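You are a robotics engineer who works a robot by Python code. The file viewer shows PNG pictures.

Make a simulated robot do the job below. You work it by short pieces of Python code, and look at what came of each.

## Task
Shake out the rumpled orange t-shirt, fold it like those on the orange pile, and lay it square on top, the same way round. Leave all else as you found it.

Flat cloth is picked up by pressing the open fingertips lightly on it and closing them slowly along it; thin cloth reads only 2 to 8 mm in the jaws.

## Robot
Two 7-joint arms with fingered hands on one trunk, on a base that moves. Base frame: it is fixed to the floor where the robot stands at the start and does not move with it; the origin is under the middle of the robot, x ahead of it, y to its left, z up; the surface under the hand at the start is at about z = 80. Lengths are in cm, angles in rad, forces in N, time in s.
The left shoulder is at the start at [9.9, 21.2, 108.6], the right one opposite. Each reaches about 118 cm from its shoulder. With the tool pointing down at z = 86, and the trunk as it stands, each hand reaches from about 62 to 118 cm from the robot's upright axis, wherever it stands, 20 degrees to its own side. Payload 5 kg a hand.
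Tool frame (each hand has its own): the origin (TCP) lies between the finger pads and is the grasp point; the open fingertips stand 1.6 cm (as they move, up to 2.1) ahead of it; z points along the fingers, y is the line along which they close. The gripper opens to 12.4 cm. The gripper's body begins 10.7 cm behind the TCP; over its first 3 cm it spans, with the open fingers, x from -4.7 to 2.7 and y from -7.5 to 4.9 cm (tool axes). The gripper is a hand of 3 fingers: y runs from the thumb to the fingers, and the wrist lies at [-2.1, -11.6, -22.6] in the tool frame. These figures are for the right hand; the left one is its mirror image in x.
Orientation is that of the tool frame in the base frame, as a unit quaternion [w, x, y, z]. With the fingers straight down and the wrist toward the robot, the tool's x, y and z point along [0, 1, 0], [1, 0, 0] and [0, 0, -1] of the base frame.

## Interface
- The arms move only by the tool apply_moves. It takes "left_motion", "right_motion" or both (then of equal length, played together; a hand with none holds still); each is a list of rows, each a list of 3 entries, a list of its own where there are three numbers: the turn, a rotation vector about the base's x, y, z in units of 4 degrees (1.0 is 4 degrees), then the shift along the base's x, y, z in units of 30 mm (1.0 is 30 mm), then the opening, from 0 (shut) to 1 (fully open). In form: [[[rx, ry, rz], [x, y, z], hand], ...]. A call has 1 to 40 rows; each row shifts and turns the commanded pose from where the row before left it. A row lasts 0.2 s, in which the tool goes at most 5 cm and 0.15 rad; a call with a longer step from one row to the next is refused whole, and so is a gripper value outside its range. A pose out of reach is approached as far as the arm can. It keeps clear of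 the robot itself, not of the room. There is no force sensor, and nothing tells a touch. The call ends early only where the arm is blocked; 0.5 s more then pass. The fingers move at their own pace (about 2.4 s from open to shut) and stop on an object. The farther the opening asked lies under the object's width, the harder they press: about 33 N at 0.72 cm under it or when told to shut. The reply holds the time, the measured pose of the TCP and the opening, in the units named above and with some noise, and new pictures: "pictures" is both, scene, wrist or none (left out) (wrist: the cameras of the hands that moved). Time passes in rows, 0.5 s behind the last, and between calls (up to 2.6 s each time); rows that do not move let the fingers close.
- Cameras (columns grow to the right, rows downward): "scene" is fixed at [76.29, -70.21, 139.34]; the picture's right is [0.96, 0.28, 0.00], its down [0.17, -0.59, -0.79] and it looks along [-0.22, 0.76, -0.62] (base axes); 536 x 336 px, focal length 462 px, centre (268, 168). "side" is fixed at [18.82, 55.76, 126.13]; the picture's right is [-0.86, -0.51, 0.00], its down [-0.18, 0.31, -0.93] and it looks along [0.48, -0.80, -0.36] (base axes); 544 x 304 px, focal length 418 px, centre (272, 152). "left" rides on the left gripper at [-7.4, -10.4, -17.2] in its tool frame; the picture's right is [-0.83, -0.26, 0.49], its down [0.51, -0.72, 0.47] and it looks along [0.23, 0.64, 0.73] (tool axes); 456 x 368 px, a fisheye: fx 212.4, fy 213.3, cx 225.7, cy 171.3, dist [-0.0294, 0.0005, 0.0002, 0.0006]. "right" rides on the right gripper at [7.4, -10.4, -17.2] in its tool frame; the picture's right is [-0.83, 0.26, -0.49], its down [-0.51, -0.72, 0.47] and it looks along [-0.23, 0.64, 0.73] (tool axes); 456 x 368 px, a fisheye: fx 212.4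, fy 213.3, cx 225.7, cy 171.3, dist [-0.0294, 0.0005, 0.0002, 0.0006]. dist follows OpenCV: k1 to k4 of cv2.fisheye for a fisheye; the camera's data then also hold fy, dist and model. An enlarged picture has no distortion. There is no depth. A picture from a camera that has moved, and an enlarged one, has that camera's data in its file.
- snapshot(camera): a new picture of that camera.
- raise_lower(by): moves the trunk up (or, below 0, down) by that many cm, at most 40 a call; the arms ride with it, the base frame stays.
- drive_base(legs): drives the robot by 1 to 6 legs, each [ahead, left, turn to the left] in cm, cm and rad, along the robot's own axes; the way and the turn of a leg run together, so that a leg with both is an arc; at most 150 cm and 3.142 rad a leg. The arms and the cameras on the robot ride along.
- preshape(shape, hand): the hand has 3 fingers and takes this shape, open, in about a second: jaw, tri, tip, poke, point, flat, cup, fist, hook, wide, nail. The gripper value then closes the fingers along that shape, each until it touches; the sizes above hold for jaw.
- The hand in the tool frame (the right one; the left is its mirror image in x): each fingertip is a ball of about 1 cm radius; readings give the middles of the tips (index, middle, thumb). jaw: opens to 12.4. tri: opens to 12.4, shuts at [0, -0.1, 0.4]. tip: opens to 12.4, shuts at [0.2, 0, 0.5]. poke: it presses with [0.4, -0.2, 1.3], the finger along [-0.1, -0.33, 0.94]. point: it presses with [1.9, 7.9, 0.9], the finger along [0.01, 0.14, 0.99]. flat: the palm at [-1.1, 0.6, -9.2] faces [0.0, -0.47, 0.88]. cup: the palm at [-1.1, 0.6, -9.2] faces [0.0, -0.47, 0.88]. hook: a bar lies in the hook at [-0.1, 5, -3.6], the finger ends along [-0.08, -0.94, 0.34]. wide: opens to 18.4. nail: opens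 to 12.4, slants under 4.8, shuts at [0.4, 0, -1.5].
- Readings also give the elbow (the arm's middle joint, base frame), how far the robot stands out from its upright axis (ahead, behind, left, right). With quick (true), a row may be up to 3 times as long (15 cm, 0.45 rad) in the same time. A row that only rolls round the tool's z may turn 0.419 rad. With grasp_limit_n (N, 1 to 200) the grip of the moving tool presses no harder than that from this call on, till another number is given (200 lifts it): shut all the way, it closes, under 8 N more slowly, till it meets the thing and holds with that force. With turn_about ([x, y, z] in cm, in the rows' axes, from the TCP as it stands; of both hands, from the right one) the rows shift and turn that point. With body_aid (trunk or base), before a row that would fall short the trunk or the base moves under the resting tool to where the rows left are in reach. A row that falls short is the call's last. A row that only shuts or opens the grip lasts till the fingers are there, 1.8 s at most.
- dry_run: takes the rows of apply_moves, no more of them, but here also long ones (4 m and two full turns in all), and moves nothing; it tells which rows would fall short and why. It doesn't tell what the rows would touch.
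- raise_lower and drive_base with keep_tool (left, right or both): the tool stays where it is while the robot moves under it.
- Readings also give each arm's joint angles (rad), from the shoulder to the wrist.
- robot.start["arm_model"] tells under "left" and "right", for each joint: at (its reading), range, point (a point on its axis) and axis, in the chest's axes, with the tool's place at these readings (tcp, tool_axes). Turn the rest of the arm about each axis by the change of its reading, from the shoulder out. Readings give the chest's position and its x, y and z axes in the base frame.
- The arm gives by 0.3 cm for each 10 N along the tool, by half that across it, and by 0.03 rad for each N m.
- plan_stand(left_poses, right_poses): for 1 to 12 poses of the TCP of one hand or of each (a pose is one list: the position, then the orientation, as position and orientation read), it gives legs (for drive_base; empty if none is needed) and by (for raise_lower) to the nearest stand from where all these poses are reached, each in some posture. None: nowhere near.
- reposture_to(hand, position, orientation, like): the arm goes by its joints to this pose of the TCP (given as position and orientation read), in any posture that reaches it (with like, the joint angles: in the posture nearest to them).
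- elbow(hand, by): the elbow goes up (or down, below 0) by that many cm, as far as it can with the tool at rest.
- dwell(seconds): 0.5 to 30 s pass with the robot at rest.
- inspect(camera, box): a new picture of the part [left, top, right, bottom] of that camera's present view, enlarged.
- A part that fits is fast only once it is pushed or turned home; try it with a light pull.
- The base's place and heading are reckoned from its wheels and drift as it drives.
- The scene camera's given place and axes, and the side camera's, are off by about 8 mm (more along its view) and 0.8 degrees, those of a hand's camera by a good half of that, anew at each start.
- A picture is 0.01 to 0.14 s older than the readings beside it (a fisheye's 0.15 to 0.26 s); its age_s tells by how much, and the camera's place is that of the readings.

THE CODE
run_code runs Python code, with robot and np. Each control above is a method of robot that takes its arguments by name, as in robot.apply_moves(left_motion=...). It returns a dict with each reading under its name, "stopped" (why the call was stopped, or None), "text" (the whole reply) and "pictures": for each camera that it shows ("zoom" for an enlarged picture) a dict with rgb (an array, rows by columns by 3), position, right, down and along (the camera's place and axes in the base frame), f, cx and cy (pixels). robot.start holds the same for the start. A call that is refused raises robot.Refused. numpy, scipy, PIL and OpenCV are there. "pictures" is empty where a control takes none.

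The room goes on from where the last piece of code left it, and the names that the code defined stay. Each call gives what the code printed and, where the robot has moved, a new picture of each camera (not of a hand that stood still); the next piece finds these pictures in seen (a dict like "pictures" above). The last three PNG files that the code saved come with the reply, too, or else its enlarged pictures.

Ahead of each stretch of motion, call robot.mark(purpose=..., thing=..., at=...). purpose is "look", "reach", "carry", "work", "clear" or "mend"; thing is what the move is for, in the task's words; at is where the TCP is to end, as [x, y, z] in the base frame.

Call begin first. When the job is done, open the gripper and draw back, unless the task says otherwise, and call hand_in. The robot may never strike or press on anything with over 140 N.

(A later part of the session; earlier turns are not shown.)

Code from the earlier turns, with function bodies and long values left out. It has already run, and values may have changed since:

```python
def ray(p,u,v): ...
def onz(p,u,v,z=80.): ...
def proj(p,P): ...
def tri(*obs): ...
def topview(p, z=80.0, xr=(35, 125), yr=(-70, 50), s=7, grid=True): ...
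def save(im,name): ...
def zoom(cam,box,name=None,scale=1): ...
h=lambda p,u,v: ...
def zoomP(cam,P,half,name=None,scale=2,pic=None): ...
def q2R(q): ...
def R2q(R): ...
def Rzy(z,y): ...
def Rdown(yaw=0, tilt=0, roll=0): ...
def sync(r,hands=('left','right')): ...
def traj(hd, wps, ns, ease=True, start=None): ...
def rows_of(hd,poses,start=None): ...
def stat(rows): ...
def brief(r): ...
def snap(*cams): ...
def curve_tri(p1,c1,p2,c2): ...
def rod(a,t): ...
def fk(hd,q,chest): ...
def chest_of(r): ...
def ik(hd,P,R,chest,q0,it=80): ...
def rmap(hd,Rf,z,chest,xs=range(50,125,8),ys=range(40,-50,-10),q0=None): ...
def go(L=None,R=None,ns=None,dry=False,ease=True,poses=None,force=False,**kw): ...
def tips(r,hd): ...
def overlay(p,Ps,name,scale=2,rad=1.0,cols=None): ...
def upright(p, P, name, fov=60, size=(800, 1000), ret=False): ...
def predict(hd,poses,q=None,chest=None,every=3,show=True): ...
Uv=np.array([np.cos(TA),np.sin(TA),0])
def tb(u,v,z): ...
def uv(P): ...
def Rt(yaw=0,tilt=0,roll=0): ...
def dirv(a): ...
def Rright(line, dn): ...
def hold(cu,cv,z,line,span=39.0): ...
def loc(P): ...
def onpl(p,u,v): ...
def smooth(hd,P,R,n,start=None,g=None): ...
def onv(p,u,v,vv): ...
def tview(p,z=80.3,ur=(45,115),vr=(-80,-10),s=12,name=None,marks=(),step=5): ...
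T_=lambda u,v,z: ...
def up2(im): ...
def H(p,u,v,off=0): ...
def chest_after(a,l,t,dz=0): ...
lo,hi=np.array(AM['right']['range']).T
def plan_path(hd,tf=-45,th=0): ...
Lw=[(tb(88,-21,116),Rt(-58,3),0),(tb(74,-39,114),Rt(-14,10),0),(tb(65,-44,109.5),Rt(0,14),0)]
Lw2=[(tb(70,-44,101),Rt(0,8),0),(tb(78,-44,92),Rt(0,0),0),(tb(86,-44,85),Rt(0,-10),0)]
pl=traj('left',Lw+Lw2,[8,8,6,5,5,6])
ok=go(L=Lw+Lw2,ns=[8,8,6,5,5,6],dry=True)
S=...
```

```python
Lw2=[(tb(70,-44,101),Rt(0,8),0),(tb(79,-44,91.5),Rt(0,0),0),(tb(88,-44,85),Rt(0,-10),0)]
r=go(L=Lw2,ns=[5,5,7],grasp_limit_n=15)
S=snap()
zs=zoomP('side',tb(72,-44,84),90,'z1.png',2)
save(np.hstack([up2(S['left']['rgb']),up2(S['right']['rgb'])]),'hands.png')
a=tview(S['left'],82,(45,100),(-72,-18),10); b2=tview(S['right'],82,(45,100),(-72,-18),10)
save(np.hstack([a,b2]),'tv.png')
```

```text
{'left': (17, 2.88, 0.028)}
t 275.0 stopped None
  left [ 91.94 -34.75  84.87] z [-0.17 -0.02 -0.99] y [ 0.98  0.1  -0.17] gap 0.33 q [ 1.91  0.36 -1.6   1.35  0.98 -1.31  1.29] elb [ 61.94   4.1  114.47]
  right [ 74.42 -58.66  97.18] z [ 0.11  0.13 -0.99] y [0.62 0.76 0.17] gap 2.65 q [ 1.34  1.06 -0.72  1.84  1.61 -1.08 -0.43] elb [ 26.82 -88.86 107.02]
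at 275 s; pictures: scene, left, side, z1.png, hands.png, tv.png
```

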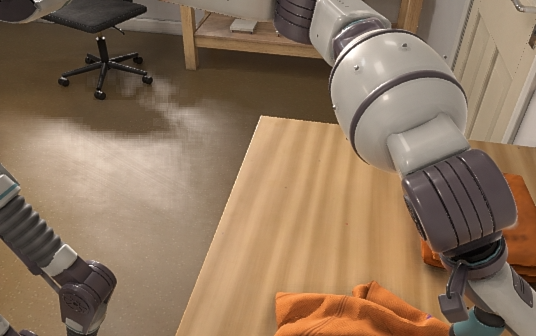

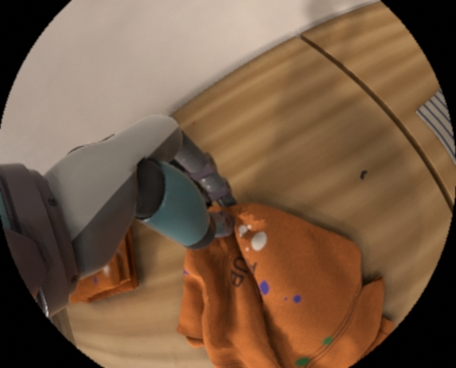

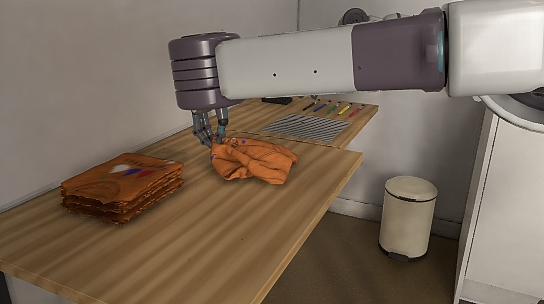

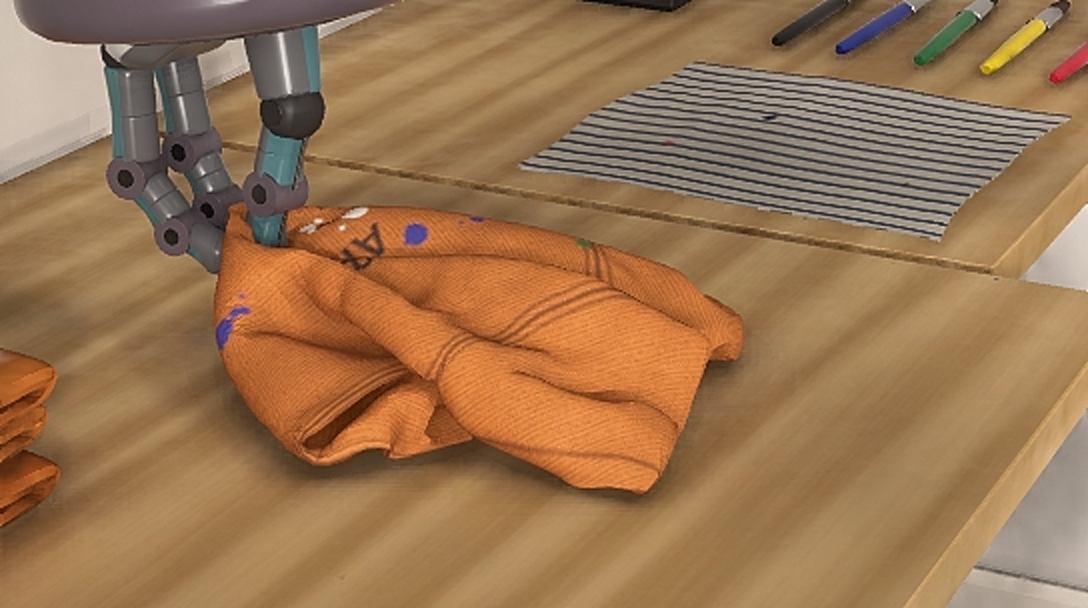

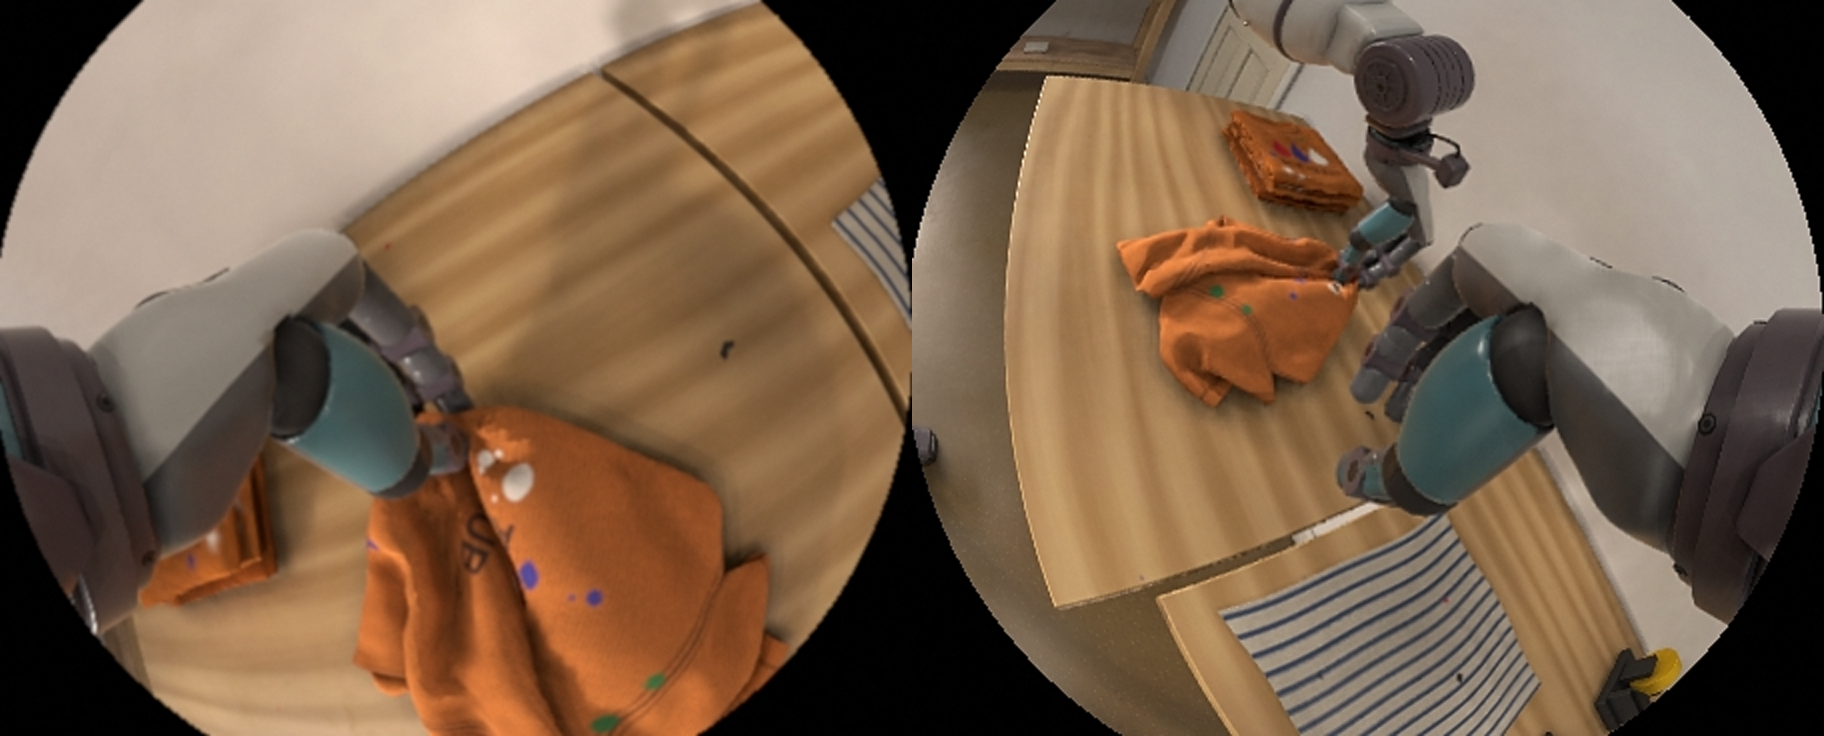

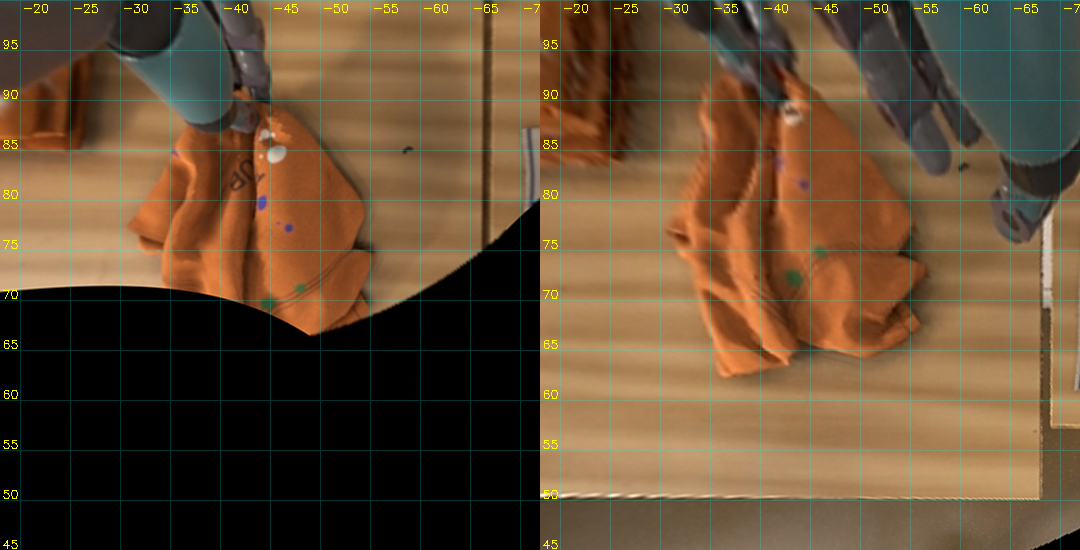

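```python
zr=zoomP('right',tb(70,-44,83),58,'z2.png',2)
zs=zoomP('side',tb(69,-43,83),50,'z1.png',2)
zc=zoom('scene',[260,260,400,336],'z3.png',2)
```

```text
at 275 s; pictures: z2.png, z1.png, z3.png
```

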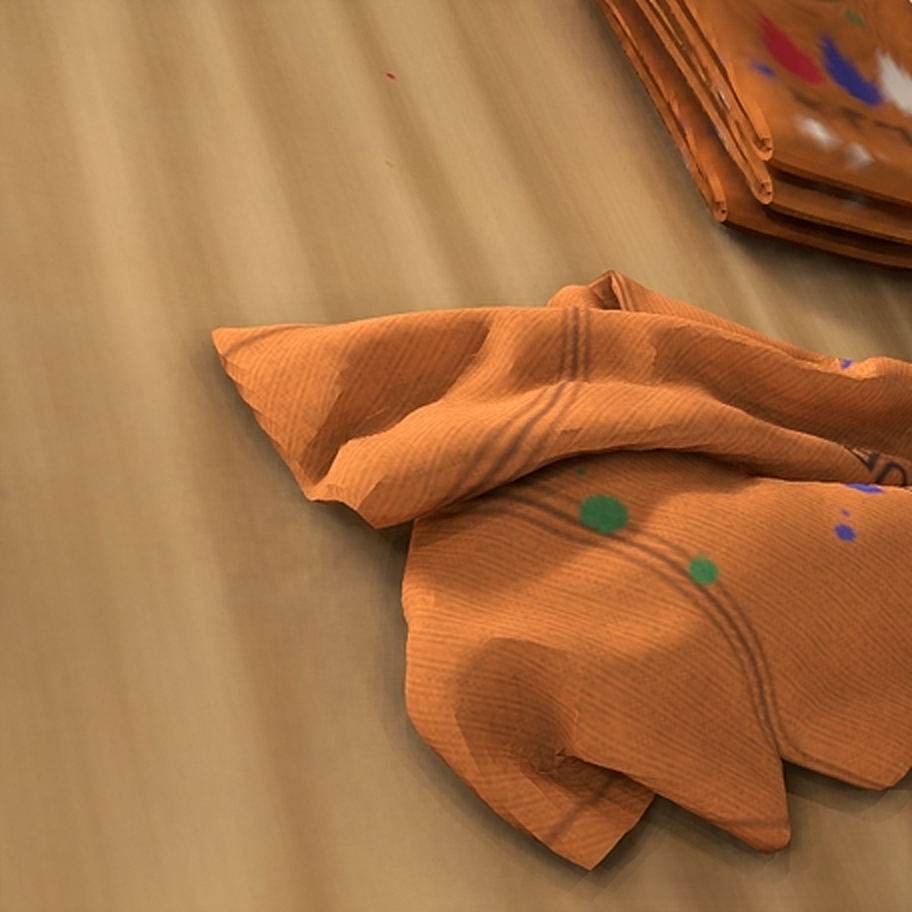

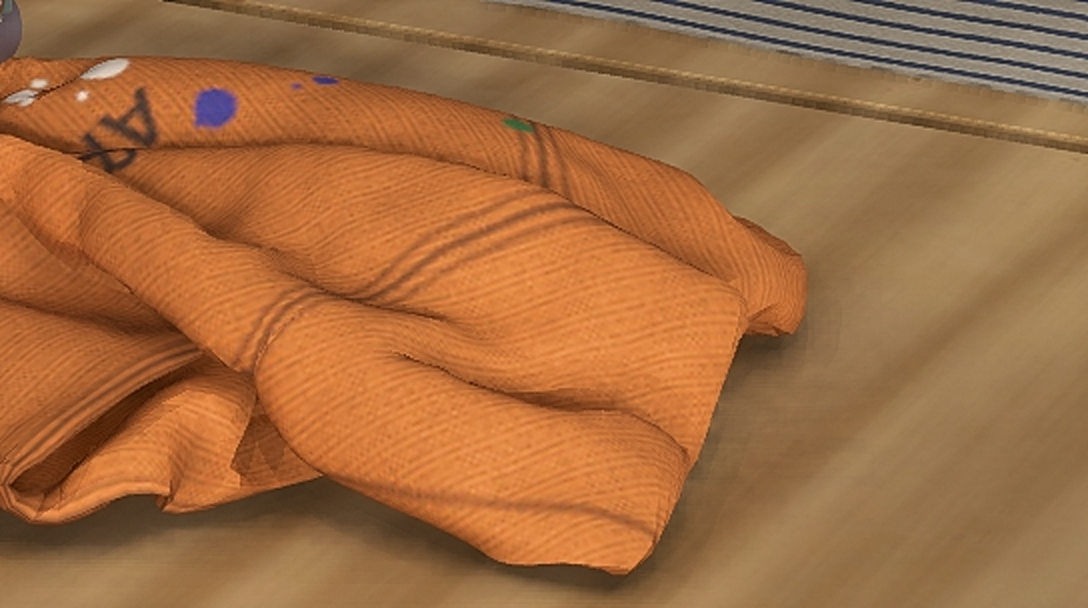

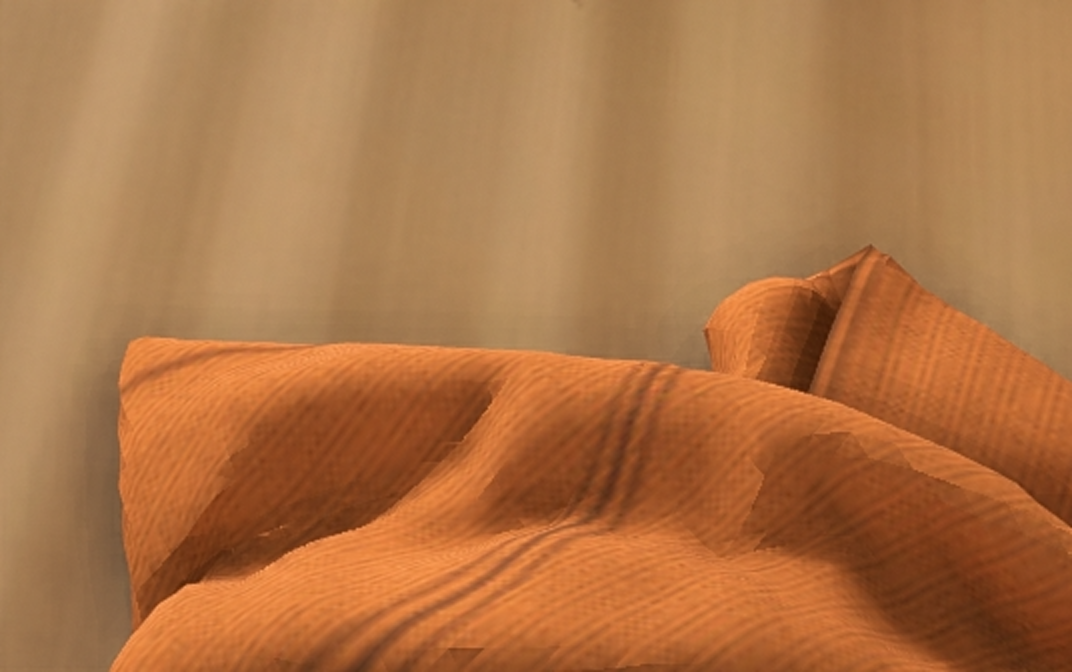

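```python
for k,(p1,p2) in {'A corner':((378,527),(745,300)),'L cuff':((213,329),(628,572)),'B':((408,715),(805,300)),'green':((603,514),(518,124)),'L dip':((312,498),(695,460))}.items():
    X,e=tri(H(zr,*p1),H(zs,*p2)); print(k,np.round(uv(X),1),e)
robot.mark(purpose='mend',thing='shoulders of the orange t-shirt, to spread it out again',at=[float(x) for x in tb(65,-39,90)])
RLh=Rt(-12,10,-14); RRh=Rt(12,10,14)
Lw=[(tb(88.6,-44,85.2),None,0.22),(tb(88.4,-44,86),None,0.28),(tb(85,-42.5,93),Rt(-3,-2,-3),0.3),(tb(65,-39,90),RLh,0.3)]
Rw=[(tb(68,-66,97),None,0.24),(tb(68,-66,97),None,0.26),(tb(67.5,-63,96),Rt(38,10,3),0.3),(tb(66,-50.5,90),RRh,0.3)]
ok=go(L=Lw,R=Rw,ns=[4,2,4,9],dry=True)
if ok:
    r=go(L=Lw,R=Rw,ns=[4,2,4,9],grasp_limit_n=15)
    S=snap()
    a=zoomP('left',tb(66,-44,82),85,None); b=zoomP('right',tb(66,-44,82),85,None)
    save(np.hstack([up2(a['rgb']),up2(b['rgb'])]),'hands.png')
    zs=zoomP('side',tb(69,-43,83),60,'z1.png',2)
    a2=tview(S['left'],82,(52,92),(-62,-26),14); b2=tview(S['right'],82,(52,92),(-62,-26),14)
    save(np.hstack([a2,b2]),'tv.png')
```

```text
A corner [ 64.6 -45.2  83.2] [0.17, 0.17]
L cuff [ 63.  -34.5  80.5] [0.07, 0.07]
B [ 64.7 -50.2  81.2] [0.05, 0.05]
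green [ 70.7 -46.5  85.9] [0.78, 0.78]
L dip [ 64.2 -41.4  80.3] [0.09, 0.09]
{'left': (19, 3.12, 0.039), 'right': (19, 2.1, 0.055)}
every row is in reach
{'left': (19, 3.12, 0.039), 'right': (19, 2.1, 0.055)}
t 280.2 stopped None
  left [ 68.8  -32.16  89.9 ] z [ 0.15 -0.26 -0.96] y [ 0.98 -0.06  0.17] gap 3.59 q [ 1.83  0.73 -1.64  2.27  0.44 -1.35  1.78] elb [ 54.98  20.72 112.52]
  right [ 70.95 -43.4   90.1 ] z [ 0.1   0.28 -0.96] y [0.95 0.26 0.17] gap 3.58 q [ 1.16  0.91 -0.77  2.15  0.86 -1.03  0.69] elb [ 27.87 -84.85  98.83]
at 280 s; pictures: scene, right, left, side, hands.png, z1.png, tv.png
```

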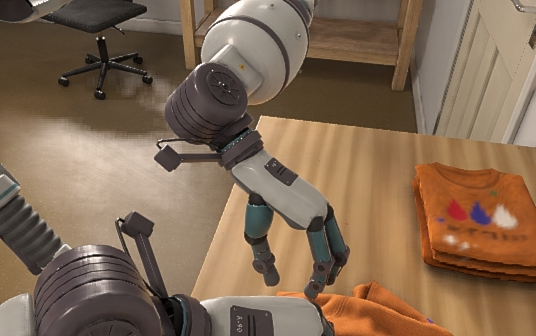

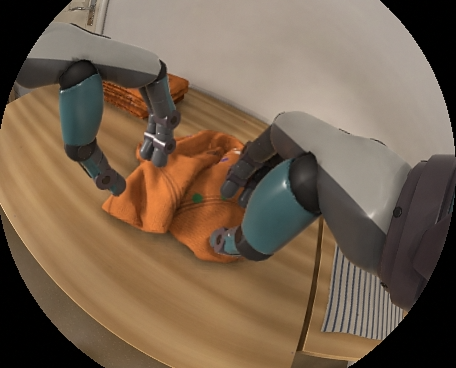

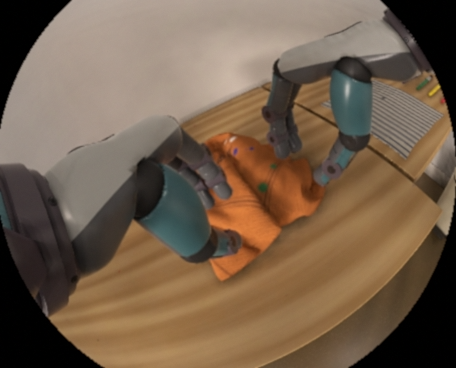

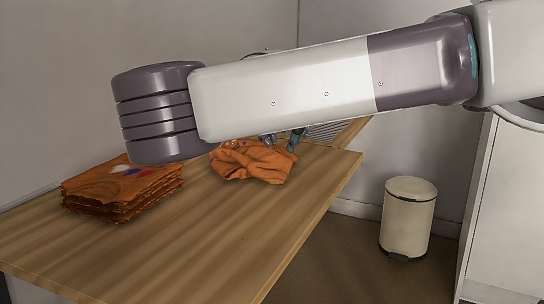

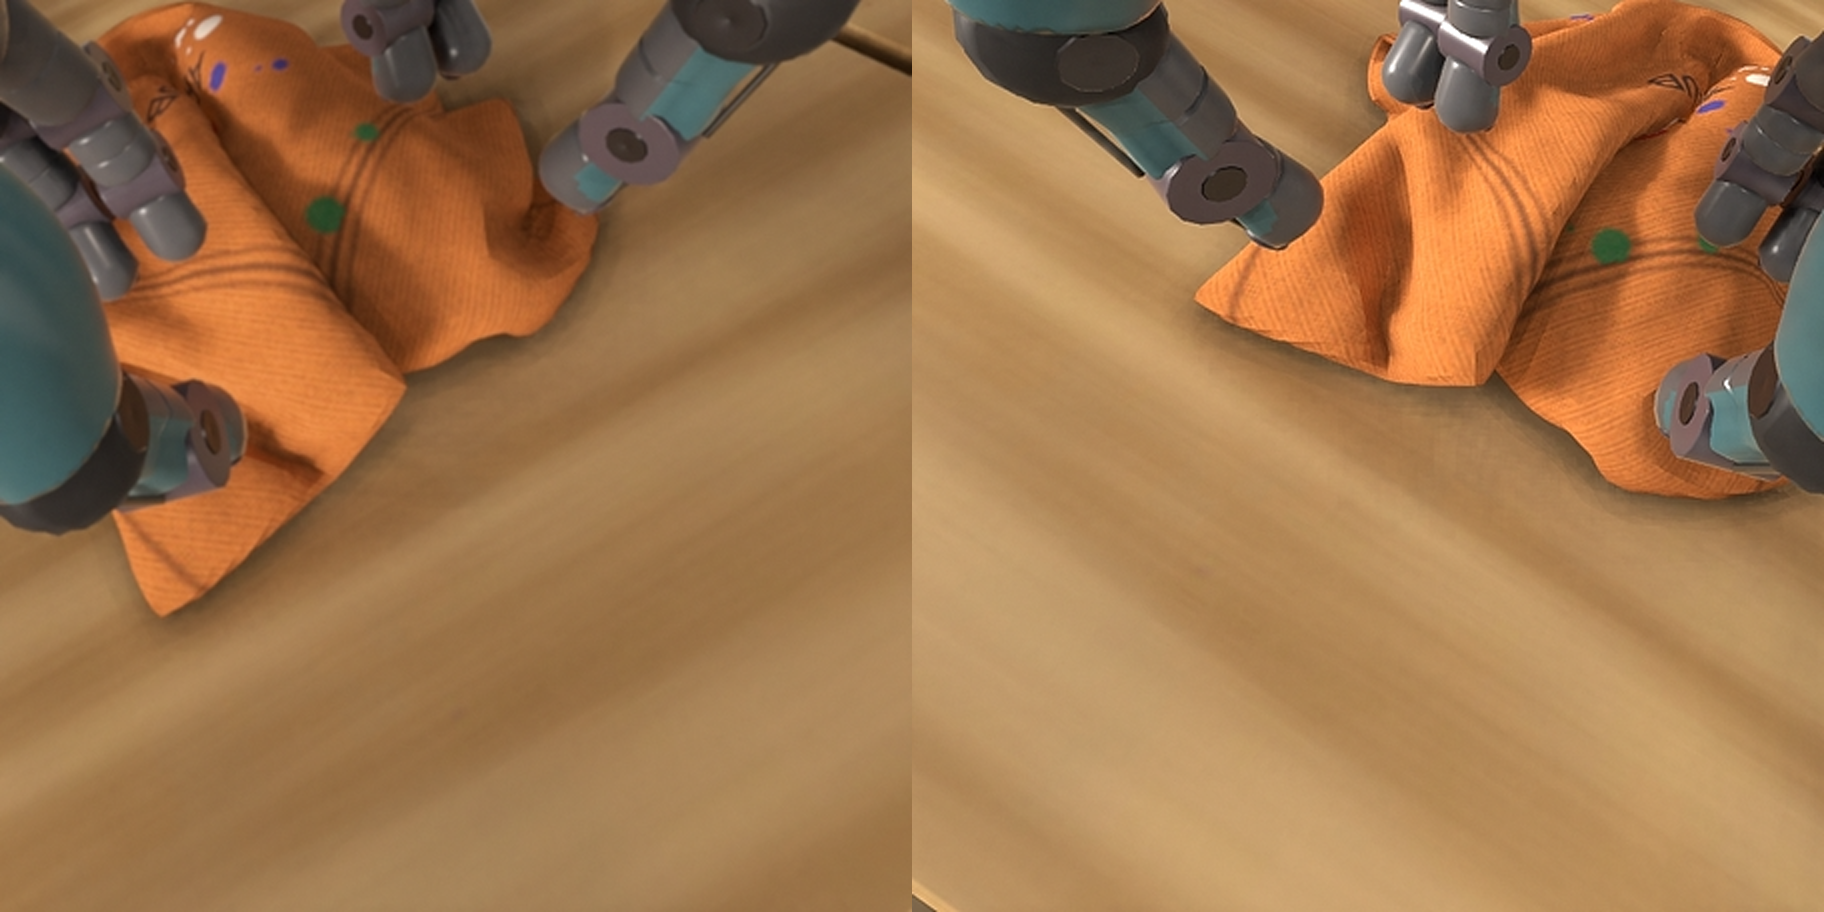

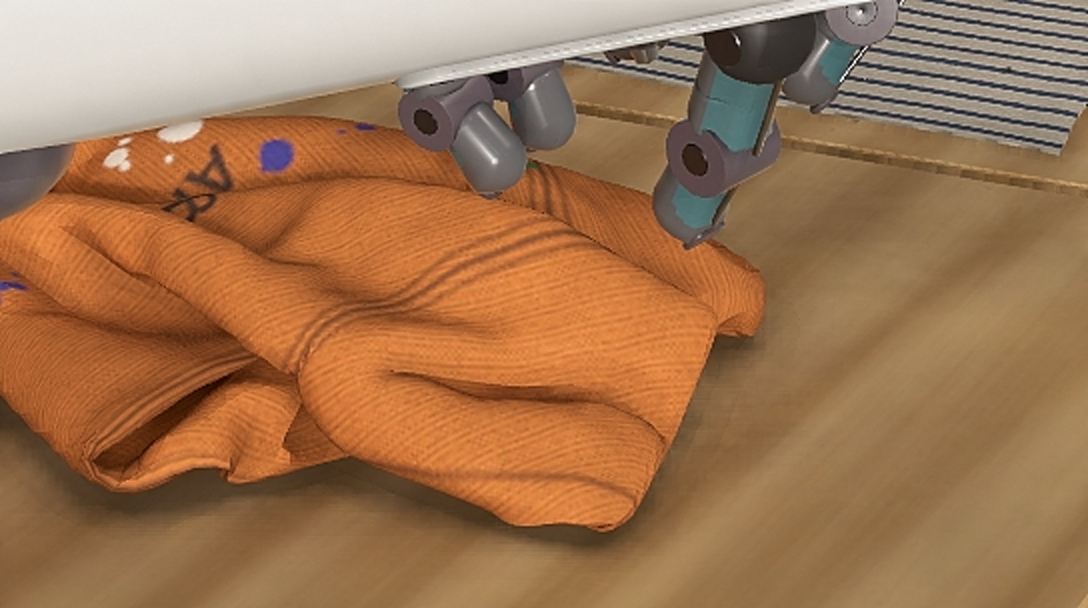

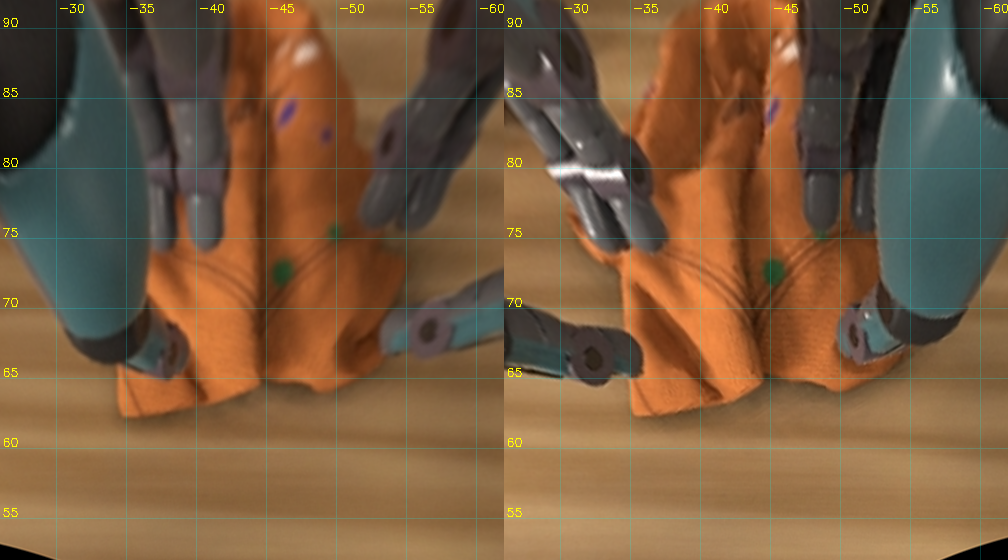

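```python
def tcp_for_thumb(T,R,g):
    d=g*12.4/2+1.05
    return np.array(T)-R.apply([0,-d,0.35])
RLg=Rt(-10,14,-15); RRg=Rt(10,14,15)
PL=tcp_for_thumb(tb(62.6,-40.3,80.95),RLg,0.3); PR=tcp_for_thumb(tb(63.4,-50.3,80.95),RRg,0.3)
print(np.round(uv(PL),2),np.round(uv(PR),2))
for hd,P,R_,s in(('left',PL,RLg,-1),('right',PR,RRg,1)):
    print(hd,[np.round(uv(P+R_.apply([s*x,2.8,0.5])),1) for x in (0.9,-1.55)])
pl=traj('left',[(PL+[0,0,3.5],RLg,0.3),(PL,RLg,0.3)],[4,4]); pr=traj('right',[(PR+[0,0,3.5],RRg,0.3),(PR,RRg,0.3)],[4,4])
pl+=[list(pl[-1])]; pr+=[list(pr[-1])]
pl+=traj('left',[(PL+0.5*Uv+[0,0,-0.2],None,0.0),(None,None,0)],[8,2],start=pl[-1])
pr+=traj('right',[(PR+0.5*Uv+[0,0,-0.2],None,0.0),(None,None,0)],[8,2],start=pr[-1])
if go(poses={'left':pl,'right':pr},dry=True):
    robot.mark(purpose='mend',thing='shoulders of the orange t-shirt, to spread it out again',at=[float(x) for x in PL])
    r=go(poses={'left':pl,'right':pr},grasp_limit_n=15)
    S=snap()
    a=zoomP('left',tb(66,-45,82),70,None); b=zoomP('right',tb(66,-45,82),70,None)
    save(np.hstack([up2(a['rgb']),up2(b['rgb'])]),'hands.png')
    zs=zoomP('side',tb(69,-43,83),60,'z1.png',2)
```

```text
[ 65.34 -40.51  81.96] [ 66.14 -50.09  81.96]
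left [array([ 68. , -41.8,  82.4]), array([ 68.4, -39.5,  81.7])]
right [array([ 68.8, -48.8,  82.4]), array([ 69.2, -51.1,  81.7])]
{'left': (19, 1.59, 0.022), 'right': (19, 1.51, 0.022)}
every row is in reach
{'left': (19, 1.59, 0.022), 'right': (19, 1.51, 0.022)}
t 285.6 stopped None
  left [ 69.77 -33.56  81.83] z [ 0.22 -0.27 -0.94] y [ 0.97 -0.01  0.23] gap 0.81 q [ 1.7   0.67 -1.72  2.18  0.18 -1.34  1.91] elb [ 54.64  18.32 107.16]
  right [ 71.45 -42.9   81.96] z [ 0.16  0.31 -0.94] y [0.95 0.2  0.23] gap 0.9 q [ 1.01  0.88 -0.79  2.09  0.65 -0.87  0.75] elb [ 24.42 -83.63  94.92]
at 289 s; pictures: scene, right, left, side, hands.png, z1.png
```

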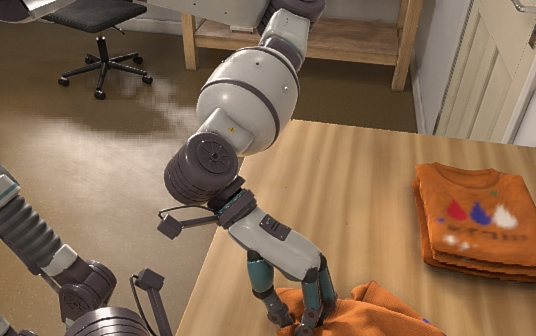

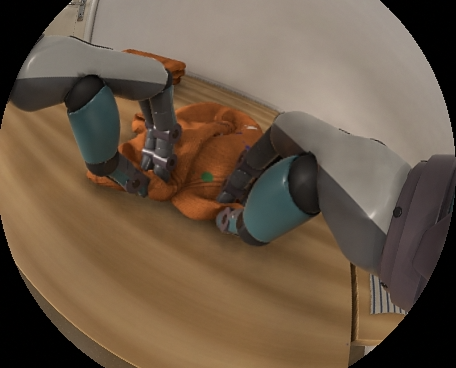

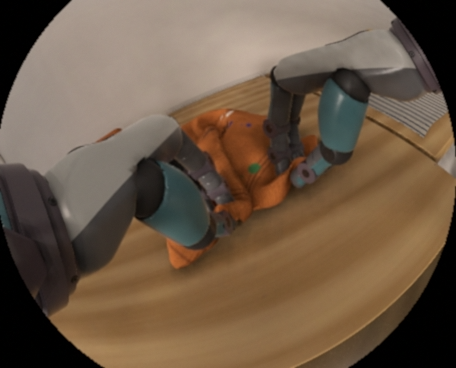

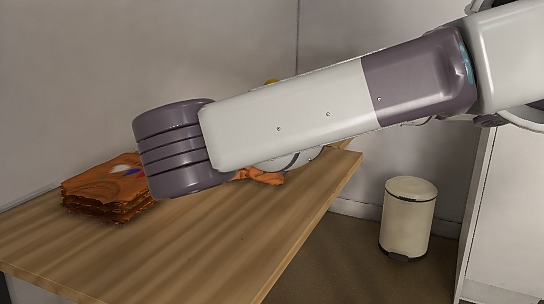

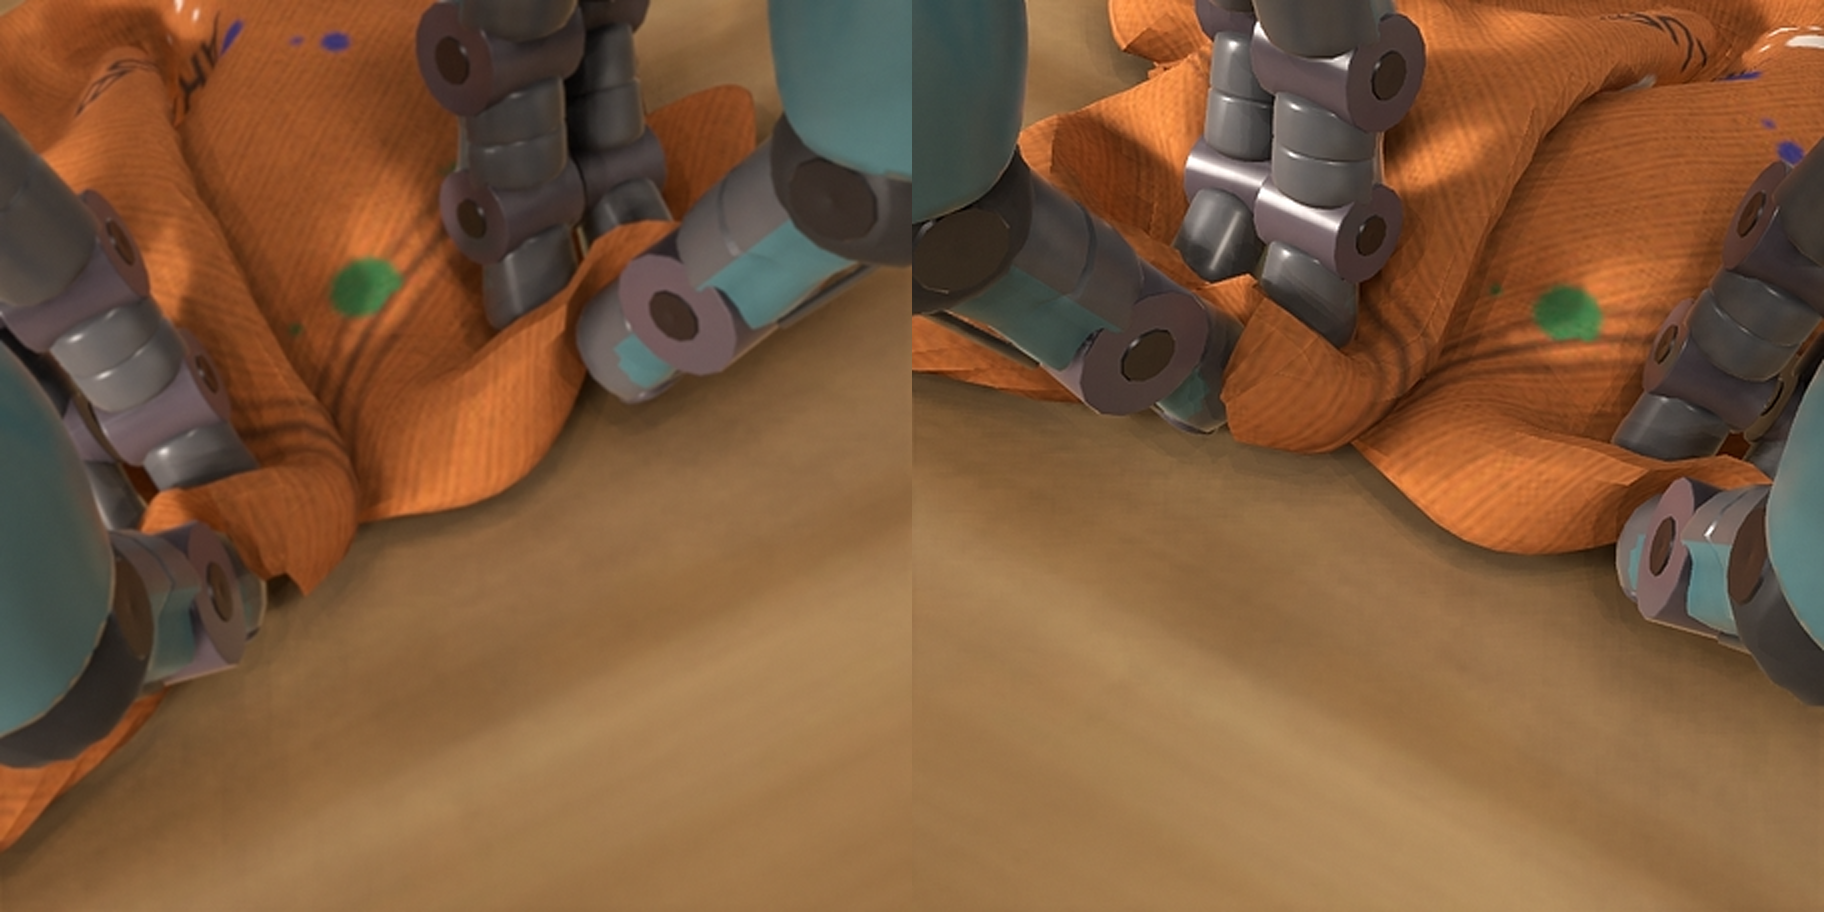

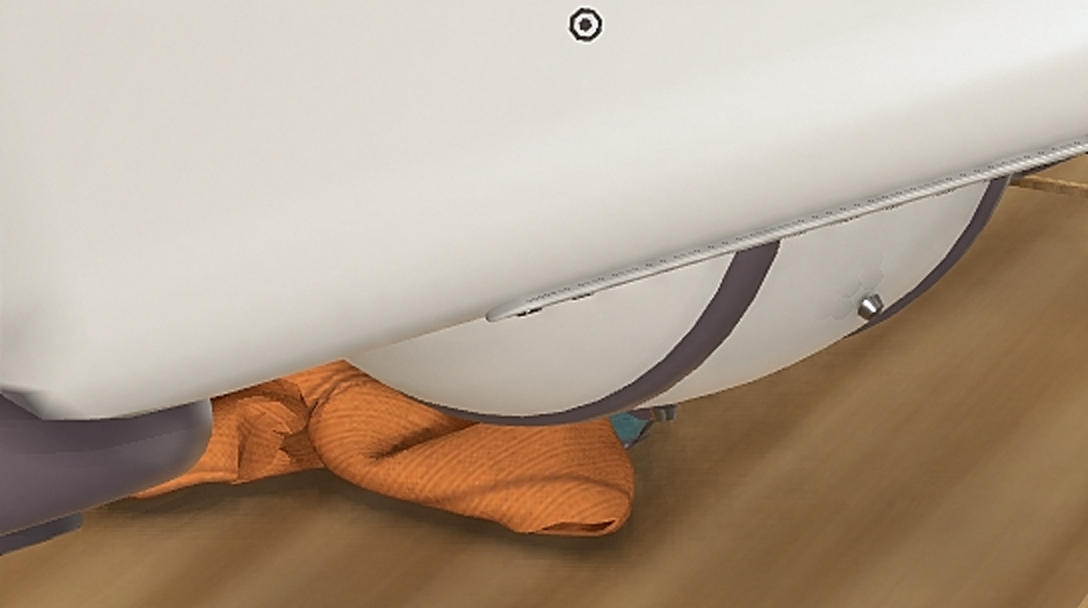

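```python
VC=-44.5
W=[((66,VC+9,90),(66.5,VC-9,90),16,8),((65,VC+14,102),(65,VC-14,102),24,3),((61,VC+15.5,118),(61,VC-15.5,118),40,0),((58,VC+15.5,131),(58,VC-15.5,131),55,0)]
Lw=[(tb(*w[0]),Rt(-6,w[2],-w[3]),0) for w in W]; Rw=[(tb(*w[1]),Rt(6,w[2],w[3]),0) for w in W]
ns=[5,6,6,7]
o=predict('left',traj('left',Lw,ns),every=6); o=predict('right',traj('right',Rw,ns),every=3)
if go(L=Lw,R=Rw,ns=ns,dry=True):
    robot.mark(purpose='mend',thing='lift the orange t-shirt by the shoulders and spread it',at=[float(x) for x in Lw[-1][0]])
    r=go(L=Lw[:2],R=Rw[:2],ns=[5,7],grasp_limit_n=15)
    S=snap()
    save(np.hstack([up2(S['left']['rgb']),up2(S['right']['rgb'])]),'hands.png')
    zs=zoomP('side',tb(69,-43,92),100,'z1.png',2)
```

```text
left 5 [ 69.16 -27.58  91.82] q [ 1.85  0.74 -1.67  2.34  0.33 -1.59  1.82] e 0.001 elb [ 54.96  20.83 113.31] wr [ 51.37 -23.16 109.47]
left 11 [ 67.3  -23.37 104.47] q [ 2.02  0.8  -1.6   2.51  0.4  -1.77  1.73] e 0.0 elb [ 54.32  23.13 120.04] wr [ 46.84 -20.53 119.31]
left 17 [ 63.1  -22.59 120.34] q [ 2.27  0.67 -1.46  2.51  0.56 -2.01  1.65] e 0.156 elb [ 56.64  18.06 130.4 ] wr [ 42.99 -24.06 131.9 ]
left 23 [ 60.67 -22.88 131.  ] q [ 2.63  0.62 -1.56  2.51  0.67 -2.01  1.75] e 0.182 elb [ 52.25  16.71 143.78] wr [ 38.79 -25.16 138.42]
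right 2 [ 71.57 -44.64  85.8 ] q [ 1.03  0.91 -0.76  2.16  0.59 -0.96  0.79] e 0.001 elb [ 24.9  -84.44  96.16] wr [ 56.25 -54.08 103.8 ]
right 5 [ 71.61 -47.22  91.82] q [ 1.09  0.95 -0.72  2.23  0.6  -1.05  0.81] e 0.001 elb [ 25.18 -86.07  98.9 ] wr [ 55.11 -55.16 109.49]
right 8 [ 71.15 -50.1   97.66] q [ 1.12  1.04 -0.66  2.29  0.64 -1.04  0.8 ] e 0.002 elb [ 23.83 -88.28 102.2 ] wr [ 53.28 -57.43 114.22]
right 11 [ 70.28 -51.96 104.47] q [ 1.15  1.11 -0.59  2.35  0.67 -1.04  0.82] e 0.0 elb [ 22.52 -90.03 105.4 ] wr [ 50.84 -58.93 119.32]
right 14 [ 68.18 -53.05 112.91] q [ 1.17  1.2  -0.48  2.44  0.68 -1.    0.87] e 0.0 elb [ 20.29 -91.79 109.06] wr [ 46.81 -60.   124.84]
right 17 [ 66.3  -53.49 120.34] q [ 1.2   1.25 -0.39  2.49  0.68 -0.98  0.92] e 0.002 elb [ 18.75 -92.79 111.8 ] wr [ 43.51 -60.45 129.27]
right 20 [ 64.66 -53.66 127.5 ] q [ 1.27  1.28 -0.31  2.51  0.72 -0.97  0.95] e 0.002 elb [ 18.38 -93.24 113.75] wr [ 41.03 -60.81 133.73]
right 23 [ 63.86 -53.72 131.  ] q [ 1.25  1.31 -0.26  2.51  0.66 -0.9   1.01] e 0.018 elb [ 17.31 -93.55 114.65] wr [ 40.2  -61.38 134.77]
{'left': (24, 2.98, 0.047), 'right': (24, 2.98, 0.047)}
left hand would fall short: row 13, 14, 15, 16, 17, 18, 19, 20, 21, 22, 23, 24 (row 13: joint 4 at its end (1 is at the shoulder); short by 2.3 cm and 0.035 rad; the last pose is in reach with the trunk moved by -15.0 cm; with body_aid the robot looks for a place from which the rows are in reach)
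right hand would fall short: row 23 (row 23: joint 4 at its end (1 is at the shoulder); short by 0.6 cm and 0.017 rad; the last pose is in reach with the trunk moved by -5.0 cm; with body_aid the robot looks for a place from which the rows are in reach)
left fingertips at the last pose, as now bent (base frame): [[61.7, -23.7, 131.8], [61.6, -21.3, 131.9], [60.4, -22.9, 130.2]]
right fingertips at the last pose, as now bent (base frame): [[64.8, -52.5, 131.8], [65.0, -54.9, 131.6], [63.6, -53.6, 130.3]]
at 289 s; pictures: scene, side
```

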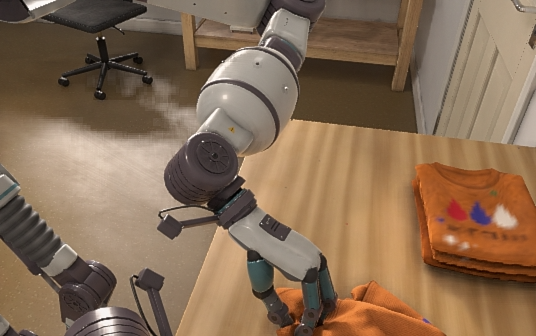

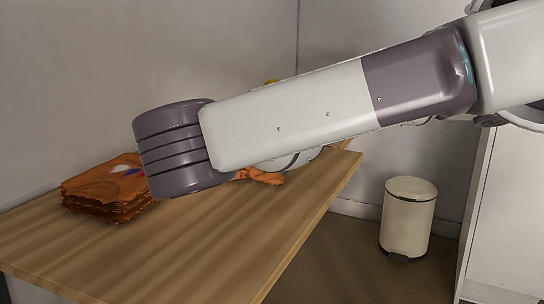

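```python
def path_ok(hd,W,ns,chest=None):
    o=predict(hd,traj(hd,W,ns),chest=chest,show=False)
    Q=np.array([x[0] for x in o]); E=np.array([x[1] for x in o]); mg=np.minimum(Q-lo,hi-Q).min(0)
    return E.max(),mg,o
res=[]
for yaw in (15,30,45,60):
  for tilt in (15,30,45,60):
    for roll in (0,20,40):
        s=1
        W=[(tb(66,VC+9,90),Rt(-12,14,-12),0),(tb(65,VC+14,102),Rt(-(12+yaw)/2,(14+tilt)/2,-(12+roll)/2),0),(tb(62,VC+15.5,118),Rt(-yaw,tilt,-roll),0),(tb(57,VC+15.5,131),Rt(-yaw,tilt,-roll),0)]
        e,mg,o=path_ok('left',W,[4,4,4,4])
        res.append((round(e,3),yaw,tilt,roll,mg.round(2),o[-1][2][3].round(0)))
for x in res:
    if x[0]<0.01: print(x)
```

```text
(np.float64(0.001), 15, 15, 0, array([0.44, 1.08, 0.84, 0.06, 1.51, 0.27, 1.12]), array([ 50.,  24., 139.]))
(np.float64(0.001), 15, 15, 20, array([0.5 , 1.08, 0.84, 0.03, 1.5 , 0.53, 1.12]), array([ 46.,  30., 135.]))
(np.float64(0.001), 15, 15, 40, array([0.6 , 1.08, 0.84, 0.01, 1.56, 0.65, 1.12]), array([ 41.,  35., 130.]))
(np.float64(0.001), 30, 15, 0, array([0.4 , 1.08, 0.84, 0.07, 1.44, 0.55, 1.12]), array([ 46.,  29., 138.]))
(np.float64(0.001), 30, 15, 20, array([0.48, 1.08, 0.84, 0.08, 1.37, 0.65, 1.12]), array([ 43.,  33., 133.]))
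(np.float64(0.001), 30, 15, 40, array([0.57, 1.08, 0.84, 0.09, 1.32, 0.65, 1.12]), array([ 38.,  37., 129.]))
(np.float64(0.001), 45, 15, 0, array([0.38, 1.08, 0.84, 0.09, 1.32, 0.65, 1.12]), array([ 43.,  31., 137.]))
(np.float64(0.001), 45, 15, 20, array([0.45, 1.08, 0.84, 0.12, 1.15, 0.65, 1.12]), array([ 41.,  35., 133.]))
(np.float64(0.001), 45, 15, 40, array([0.53, 1.08, 0.84, 0.14, 0.97, 0.65, 1.12]), array([ 38.,  37., 130.]))
(np.float64(0.001), 45, 30, 0, array([0.4 , 1.08, 0.84, 0.01, 1.6 , 0.65, 1.12]), array([ 40.,  35., 134.]))
(np.float64(0.001), 45, 30, 20, array([0.48, 1.08, 0.84, 0.05, 1.5 , 0.65, 1.12]), array([ 38.,  37., 131.]))
(np.float64(0.001), 45, 30, 40, array([0.55, 1.08, 0.84, 0.08, 1.43, 0.65, 1.12]), array([ 35.,  39., 128.]))
(np.float64(0.001), 60, 15, 0, array([0.36, 1.08, 0.84, 0.13, 1.11, 0.65, 1.12]), array([ 42.,  33., 136.]))
(np.float64(0.001), 60, 15, 20, array([0.44, 1.08, 0.84, 0.15, 0.86, 0.65, 1.12]), array([ 41.,  34., 133.]))
(np.float64(0.001), 60, 15, 40, array([0.55, 1.08, 0.84, 0.16, 0.6 , 0.65, 1.12]), array([ 40.,  36., 130.]))
(np.float64(0.001), 60, 30, 0, array([0.35, 1.08, 0.84, 0.07, 1.32, 0.65, 1.12]), array([ 37.,  37., 133.]))
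(np.float64(0.001), 60, 30, 20, array([0.4 , 1.08, 0.84, 0.1 , 1.08, 0.65, 1.12]), array([ 36.,  38., 131.]))
(np.float64(0.001), 60, 30, 40, array([0.47, 1.08, 0.82, 0.13, 0.83, 0.65, 1.12]), array([ 36.,  38., 129.]))
(np.float64(0.002), 60, 45, 0, array([0.34, 1.08, 0.84, 0.02, 1.75, 0.65, 1.12]), array([ 34.,  39., 130.]))
(np.float64(0.002), 60, 45, 20, array([0.37, 1.08, 0.84, 0.05, 1.64, 0.65, 1.12]), array([ 33.,  40., 129.]))
(np.float64(0.002), 60, 45, 40, array([0.35, 1.08, 0.78, 0.07, 1.57, 0.65, 1.12]), array([ 32.,  40., 129.]))
at 289 s; pictures: none, as the robot has not moved
```

```python
W=[((66,VC+9,90),(66.5,VC-9,90),12,13,12),((65,VC+14,102),(65,VC-14,102),17,11,10),((61,VC+15.5,118),(61,VC-15.5,118),22,10,8),((57,VC+15.5,131),(57,VC-15.5,131),22,10,8)]
Lw=[(tb(*w[0]),Rt(-w[2],w[3],-w[4]),0) for w in W]; Rw=[(tb(*w[1]),Rt(w[2],w[3],w[4]),0) for w in W]
ns=[5,6,6,7]
for hd,w in(('left',Lw),('right',Rw)):
    e,mg,o=path_ok(hd,w,ns); print(hd,round(e,3),mg.round(2),o[-1][2][3].round(0),min(x[2][3][1] for x in o).round(1))
if go(L=Lw,R=Rw,ns=ns,dry=True):
    robot.mark(purpose='mend',thing='lift the orange t-shirt by the shoulders and spread it',at=[float(x) for x in Lw[-1][0]])
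    r=go(L=Lw[:2],R=Rw[:2],ns=[5,7],grasp_limit_n=15)
    S=snap()
    save(np.hstack([up2(S['left']['rgb']),up2(S['right']['rgb'])]),'hands.png')
    zs=zoomP('side',tb(69,-43,92),100,'z1.png',2)
```

```text
left 0.002 [0.44 1.08 0.84 0.08 1.38 0.49 1.11] [ 47.  28. 137.] 18.6
right 0.002 [1.13 1.29 1.77 0.36 1.22 0.46 2.27] [ 32. -89. 119.] -90.4
{'left': (24, 2.97, 0.018), 'right': (24, 2.97, 0.018)}
every row is in reach
{'left': (12, 2.54, 0.015), 'right': (12, 2.48, 0.015)}
t 291.4 stopped None
  left [ 67.8  -23.84 101.97] z [ 0.16 -0.21 -0.97] y [ 0.97 -0.16  0.19] gap 0.67 q [ 2.05  0.95 -1.57  2.41  0.73 -1.3   1.57] elb [ 49.42  28.99 121.31]
  right [ 70.75 -51.39 102.2 ] z [ 0.11  0.23 -0.97] y [0.92 0.35 0.19] gap 0.25 q [ 1.33  1.08 -0.69  2.14  1.2  -1.08  0.47] elb [ 25.99 -89.42 107.57]
at 292 s; pictures: scene, right, left, side, hands.png, z1.png
```

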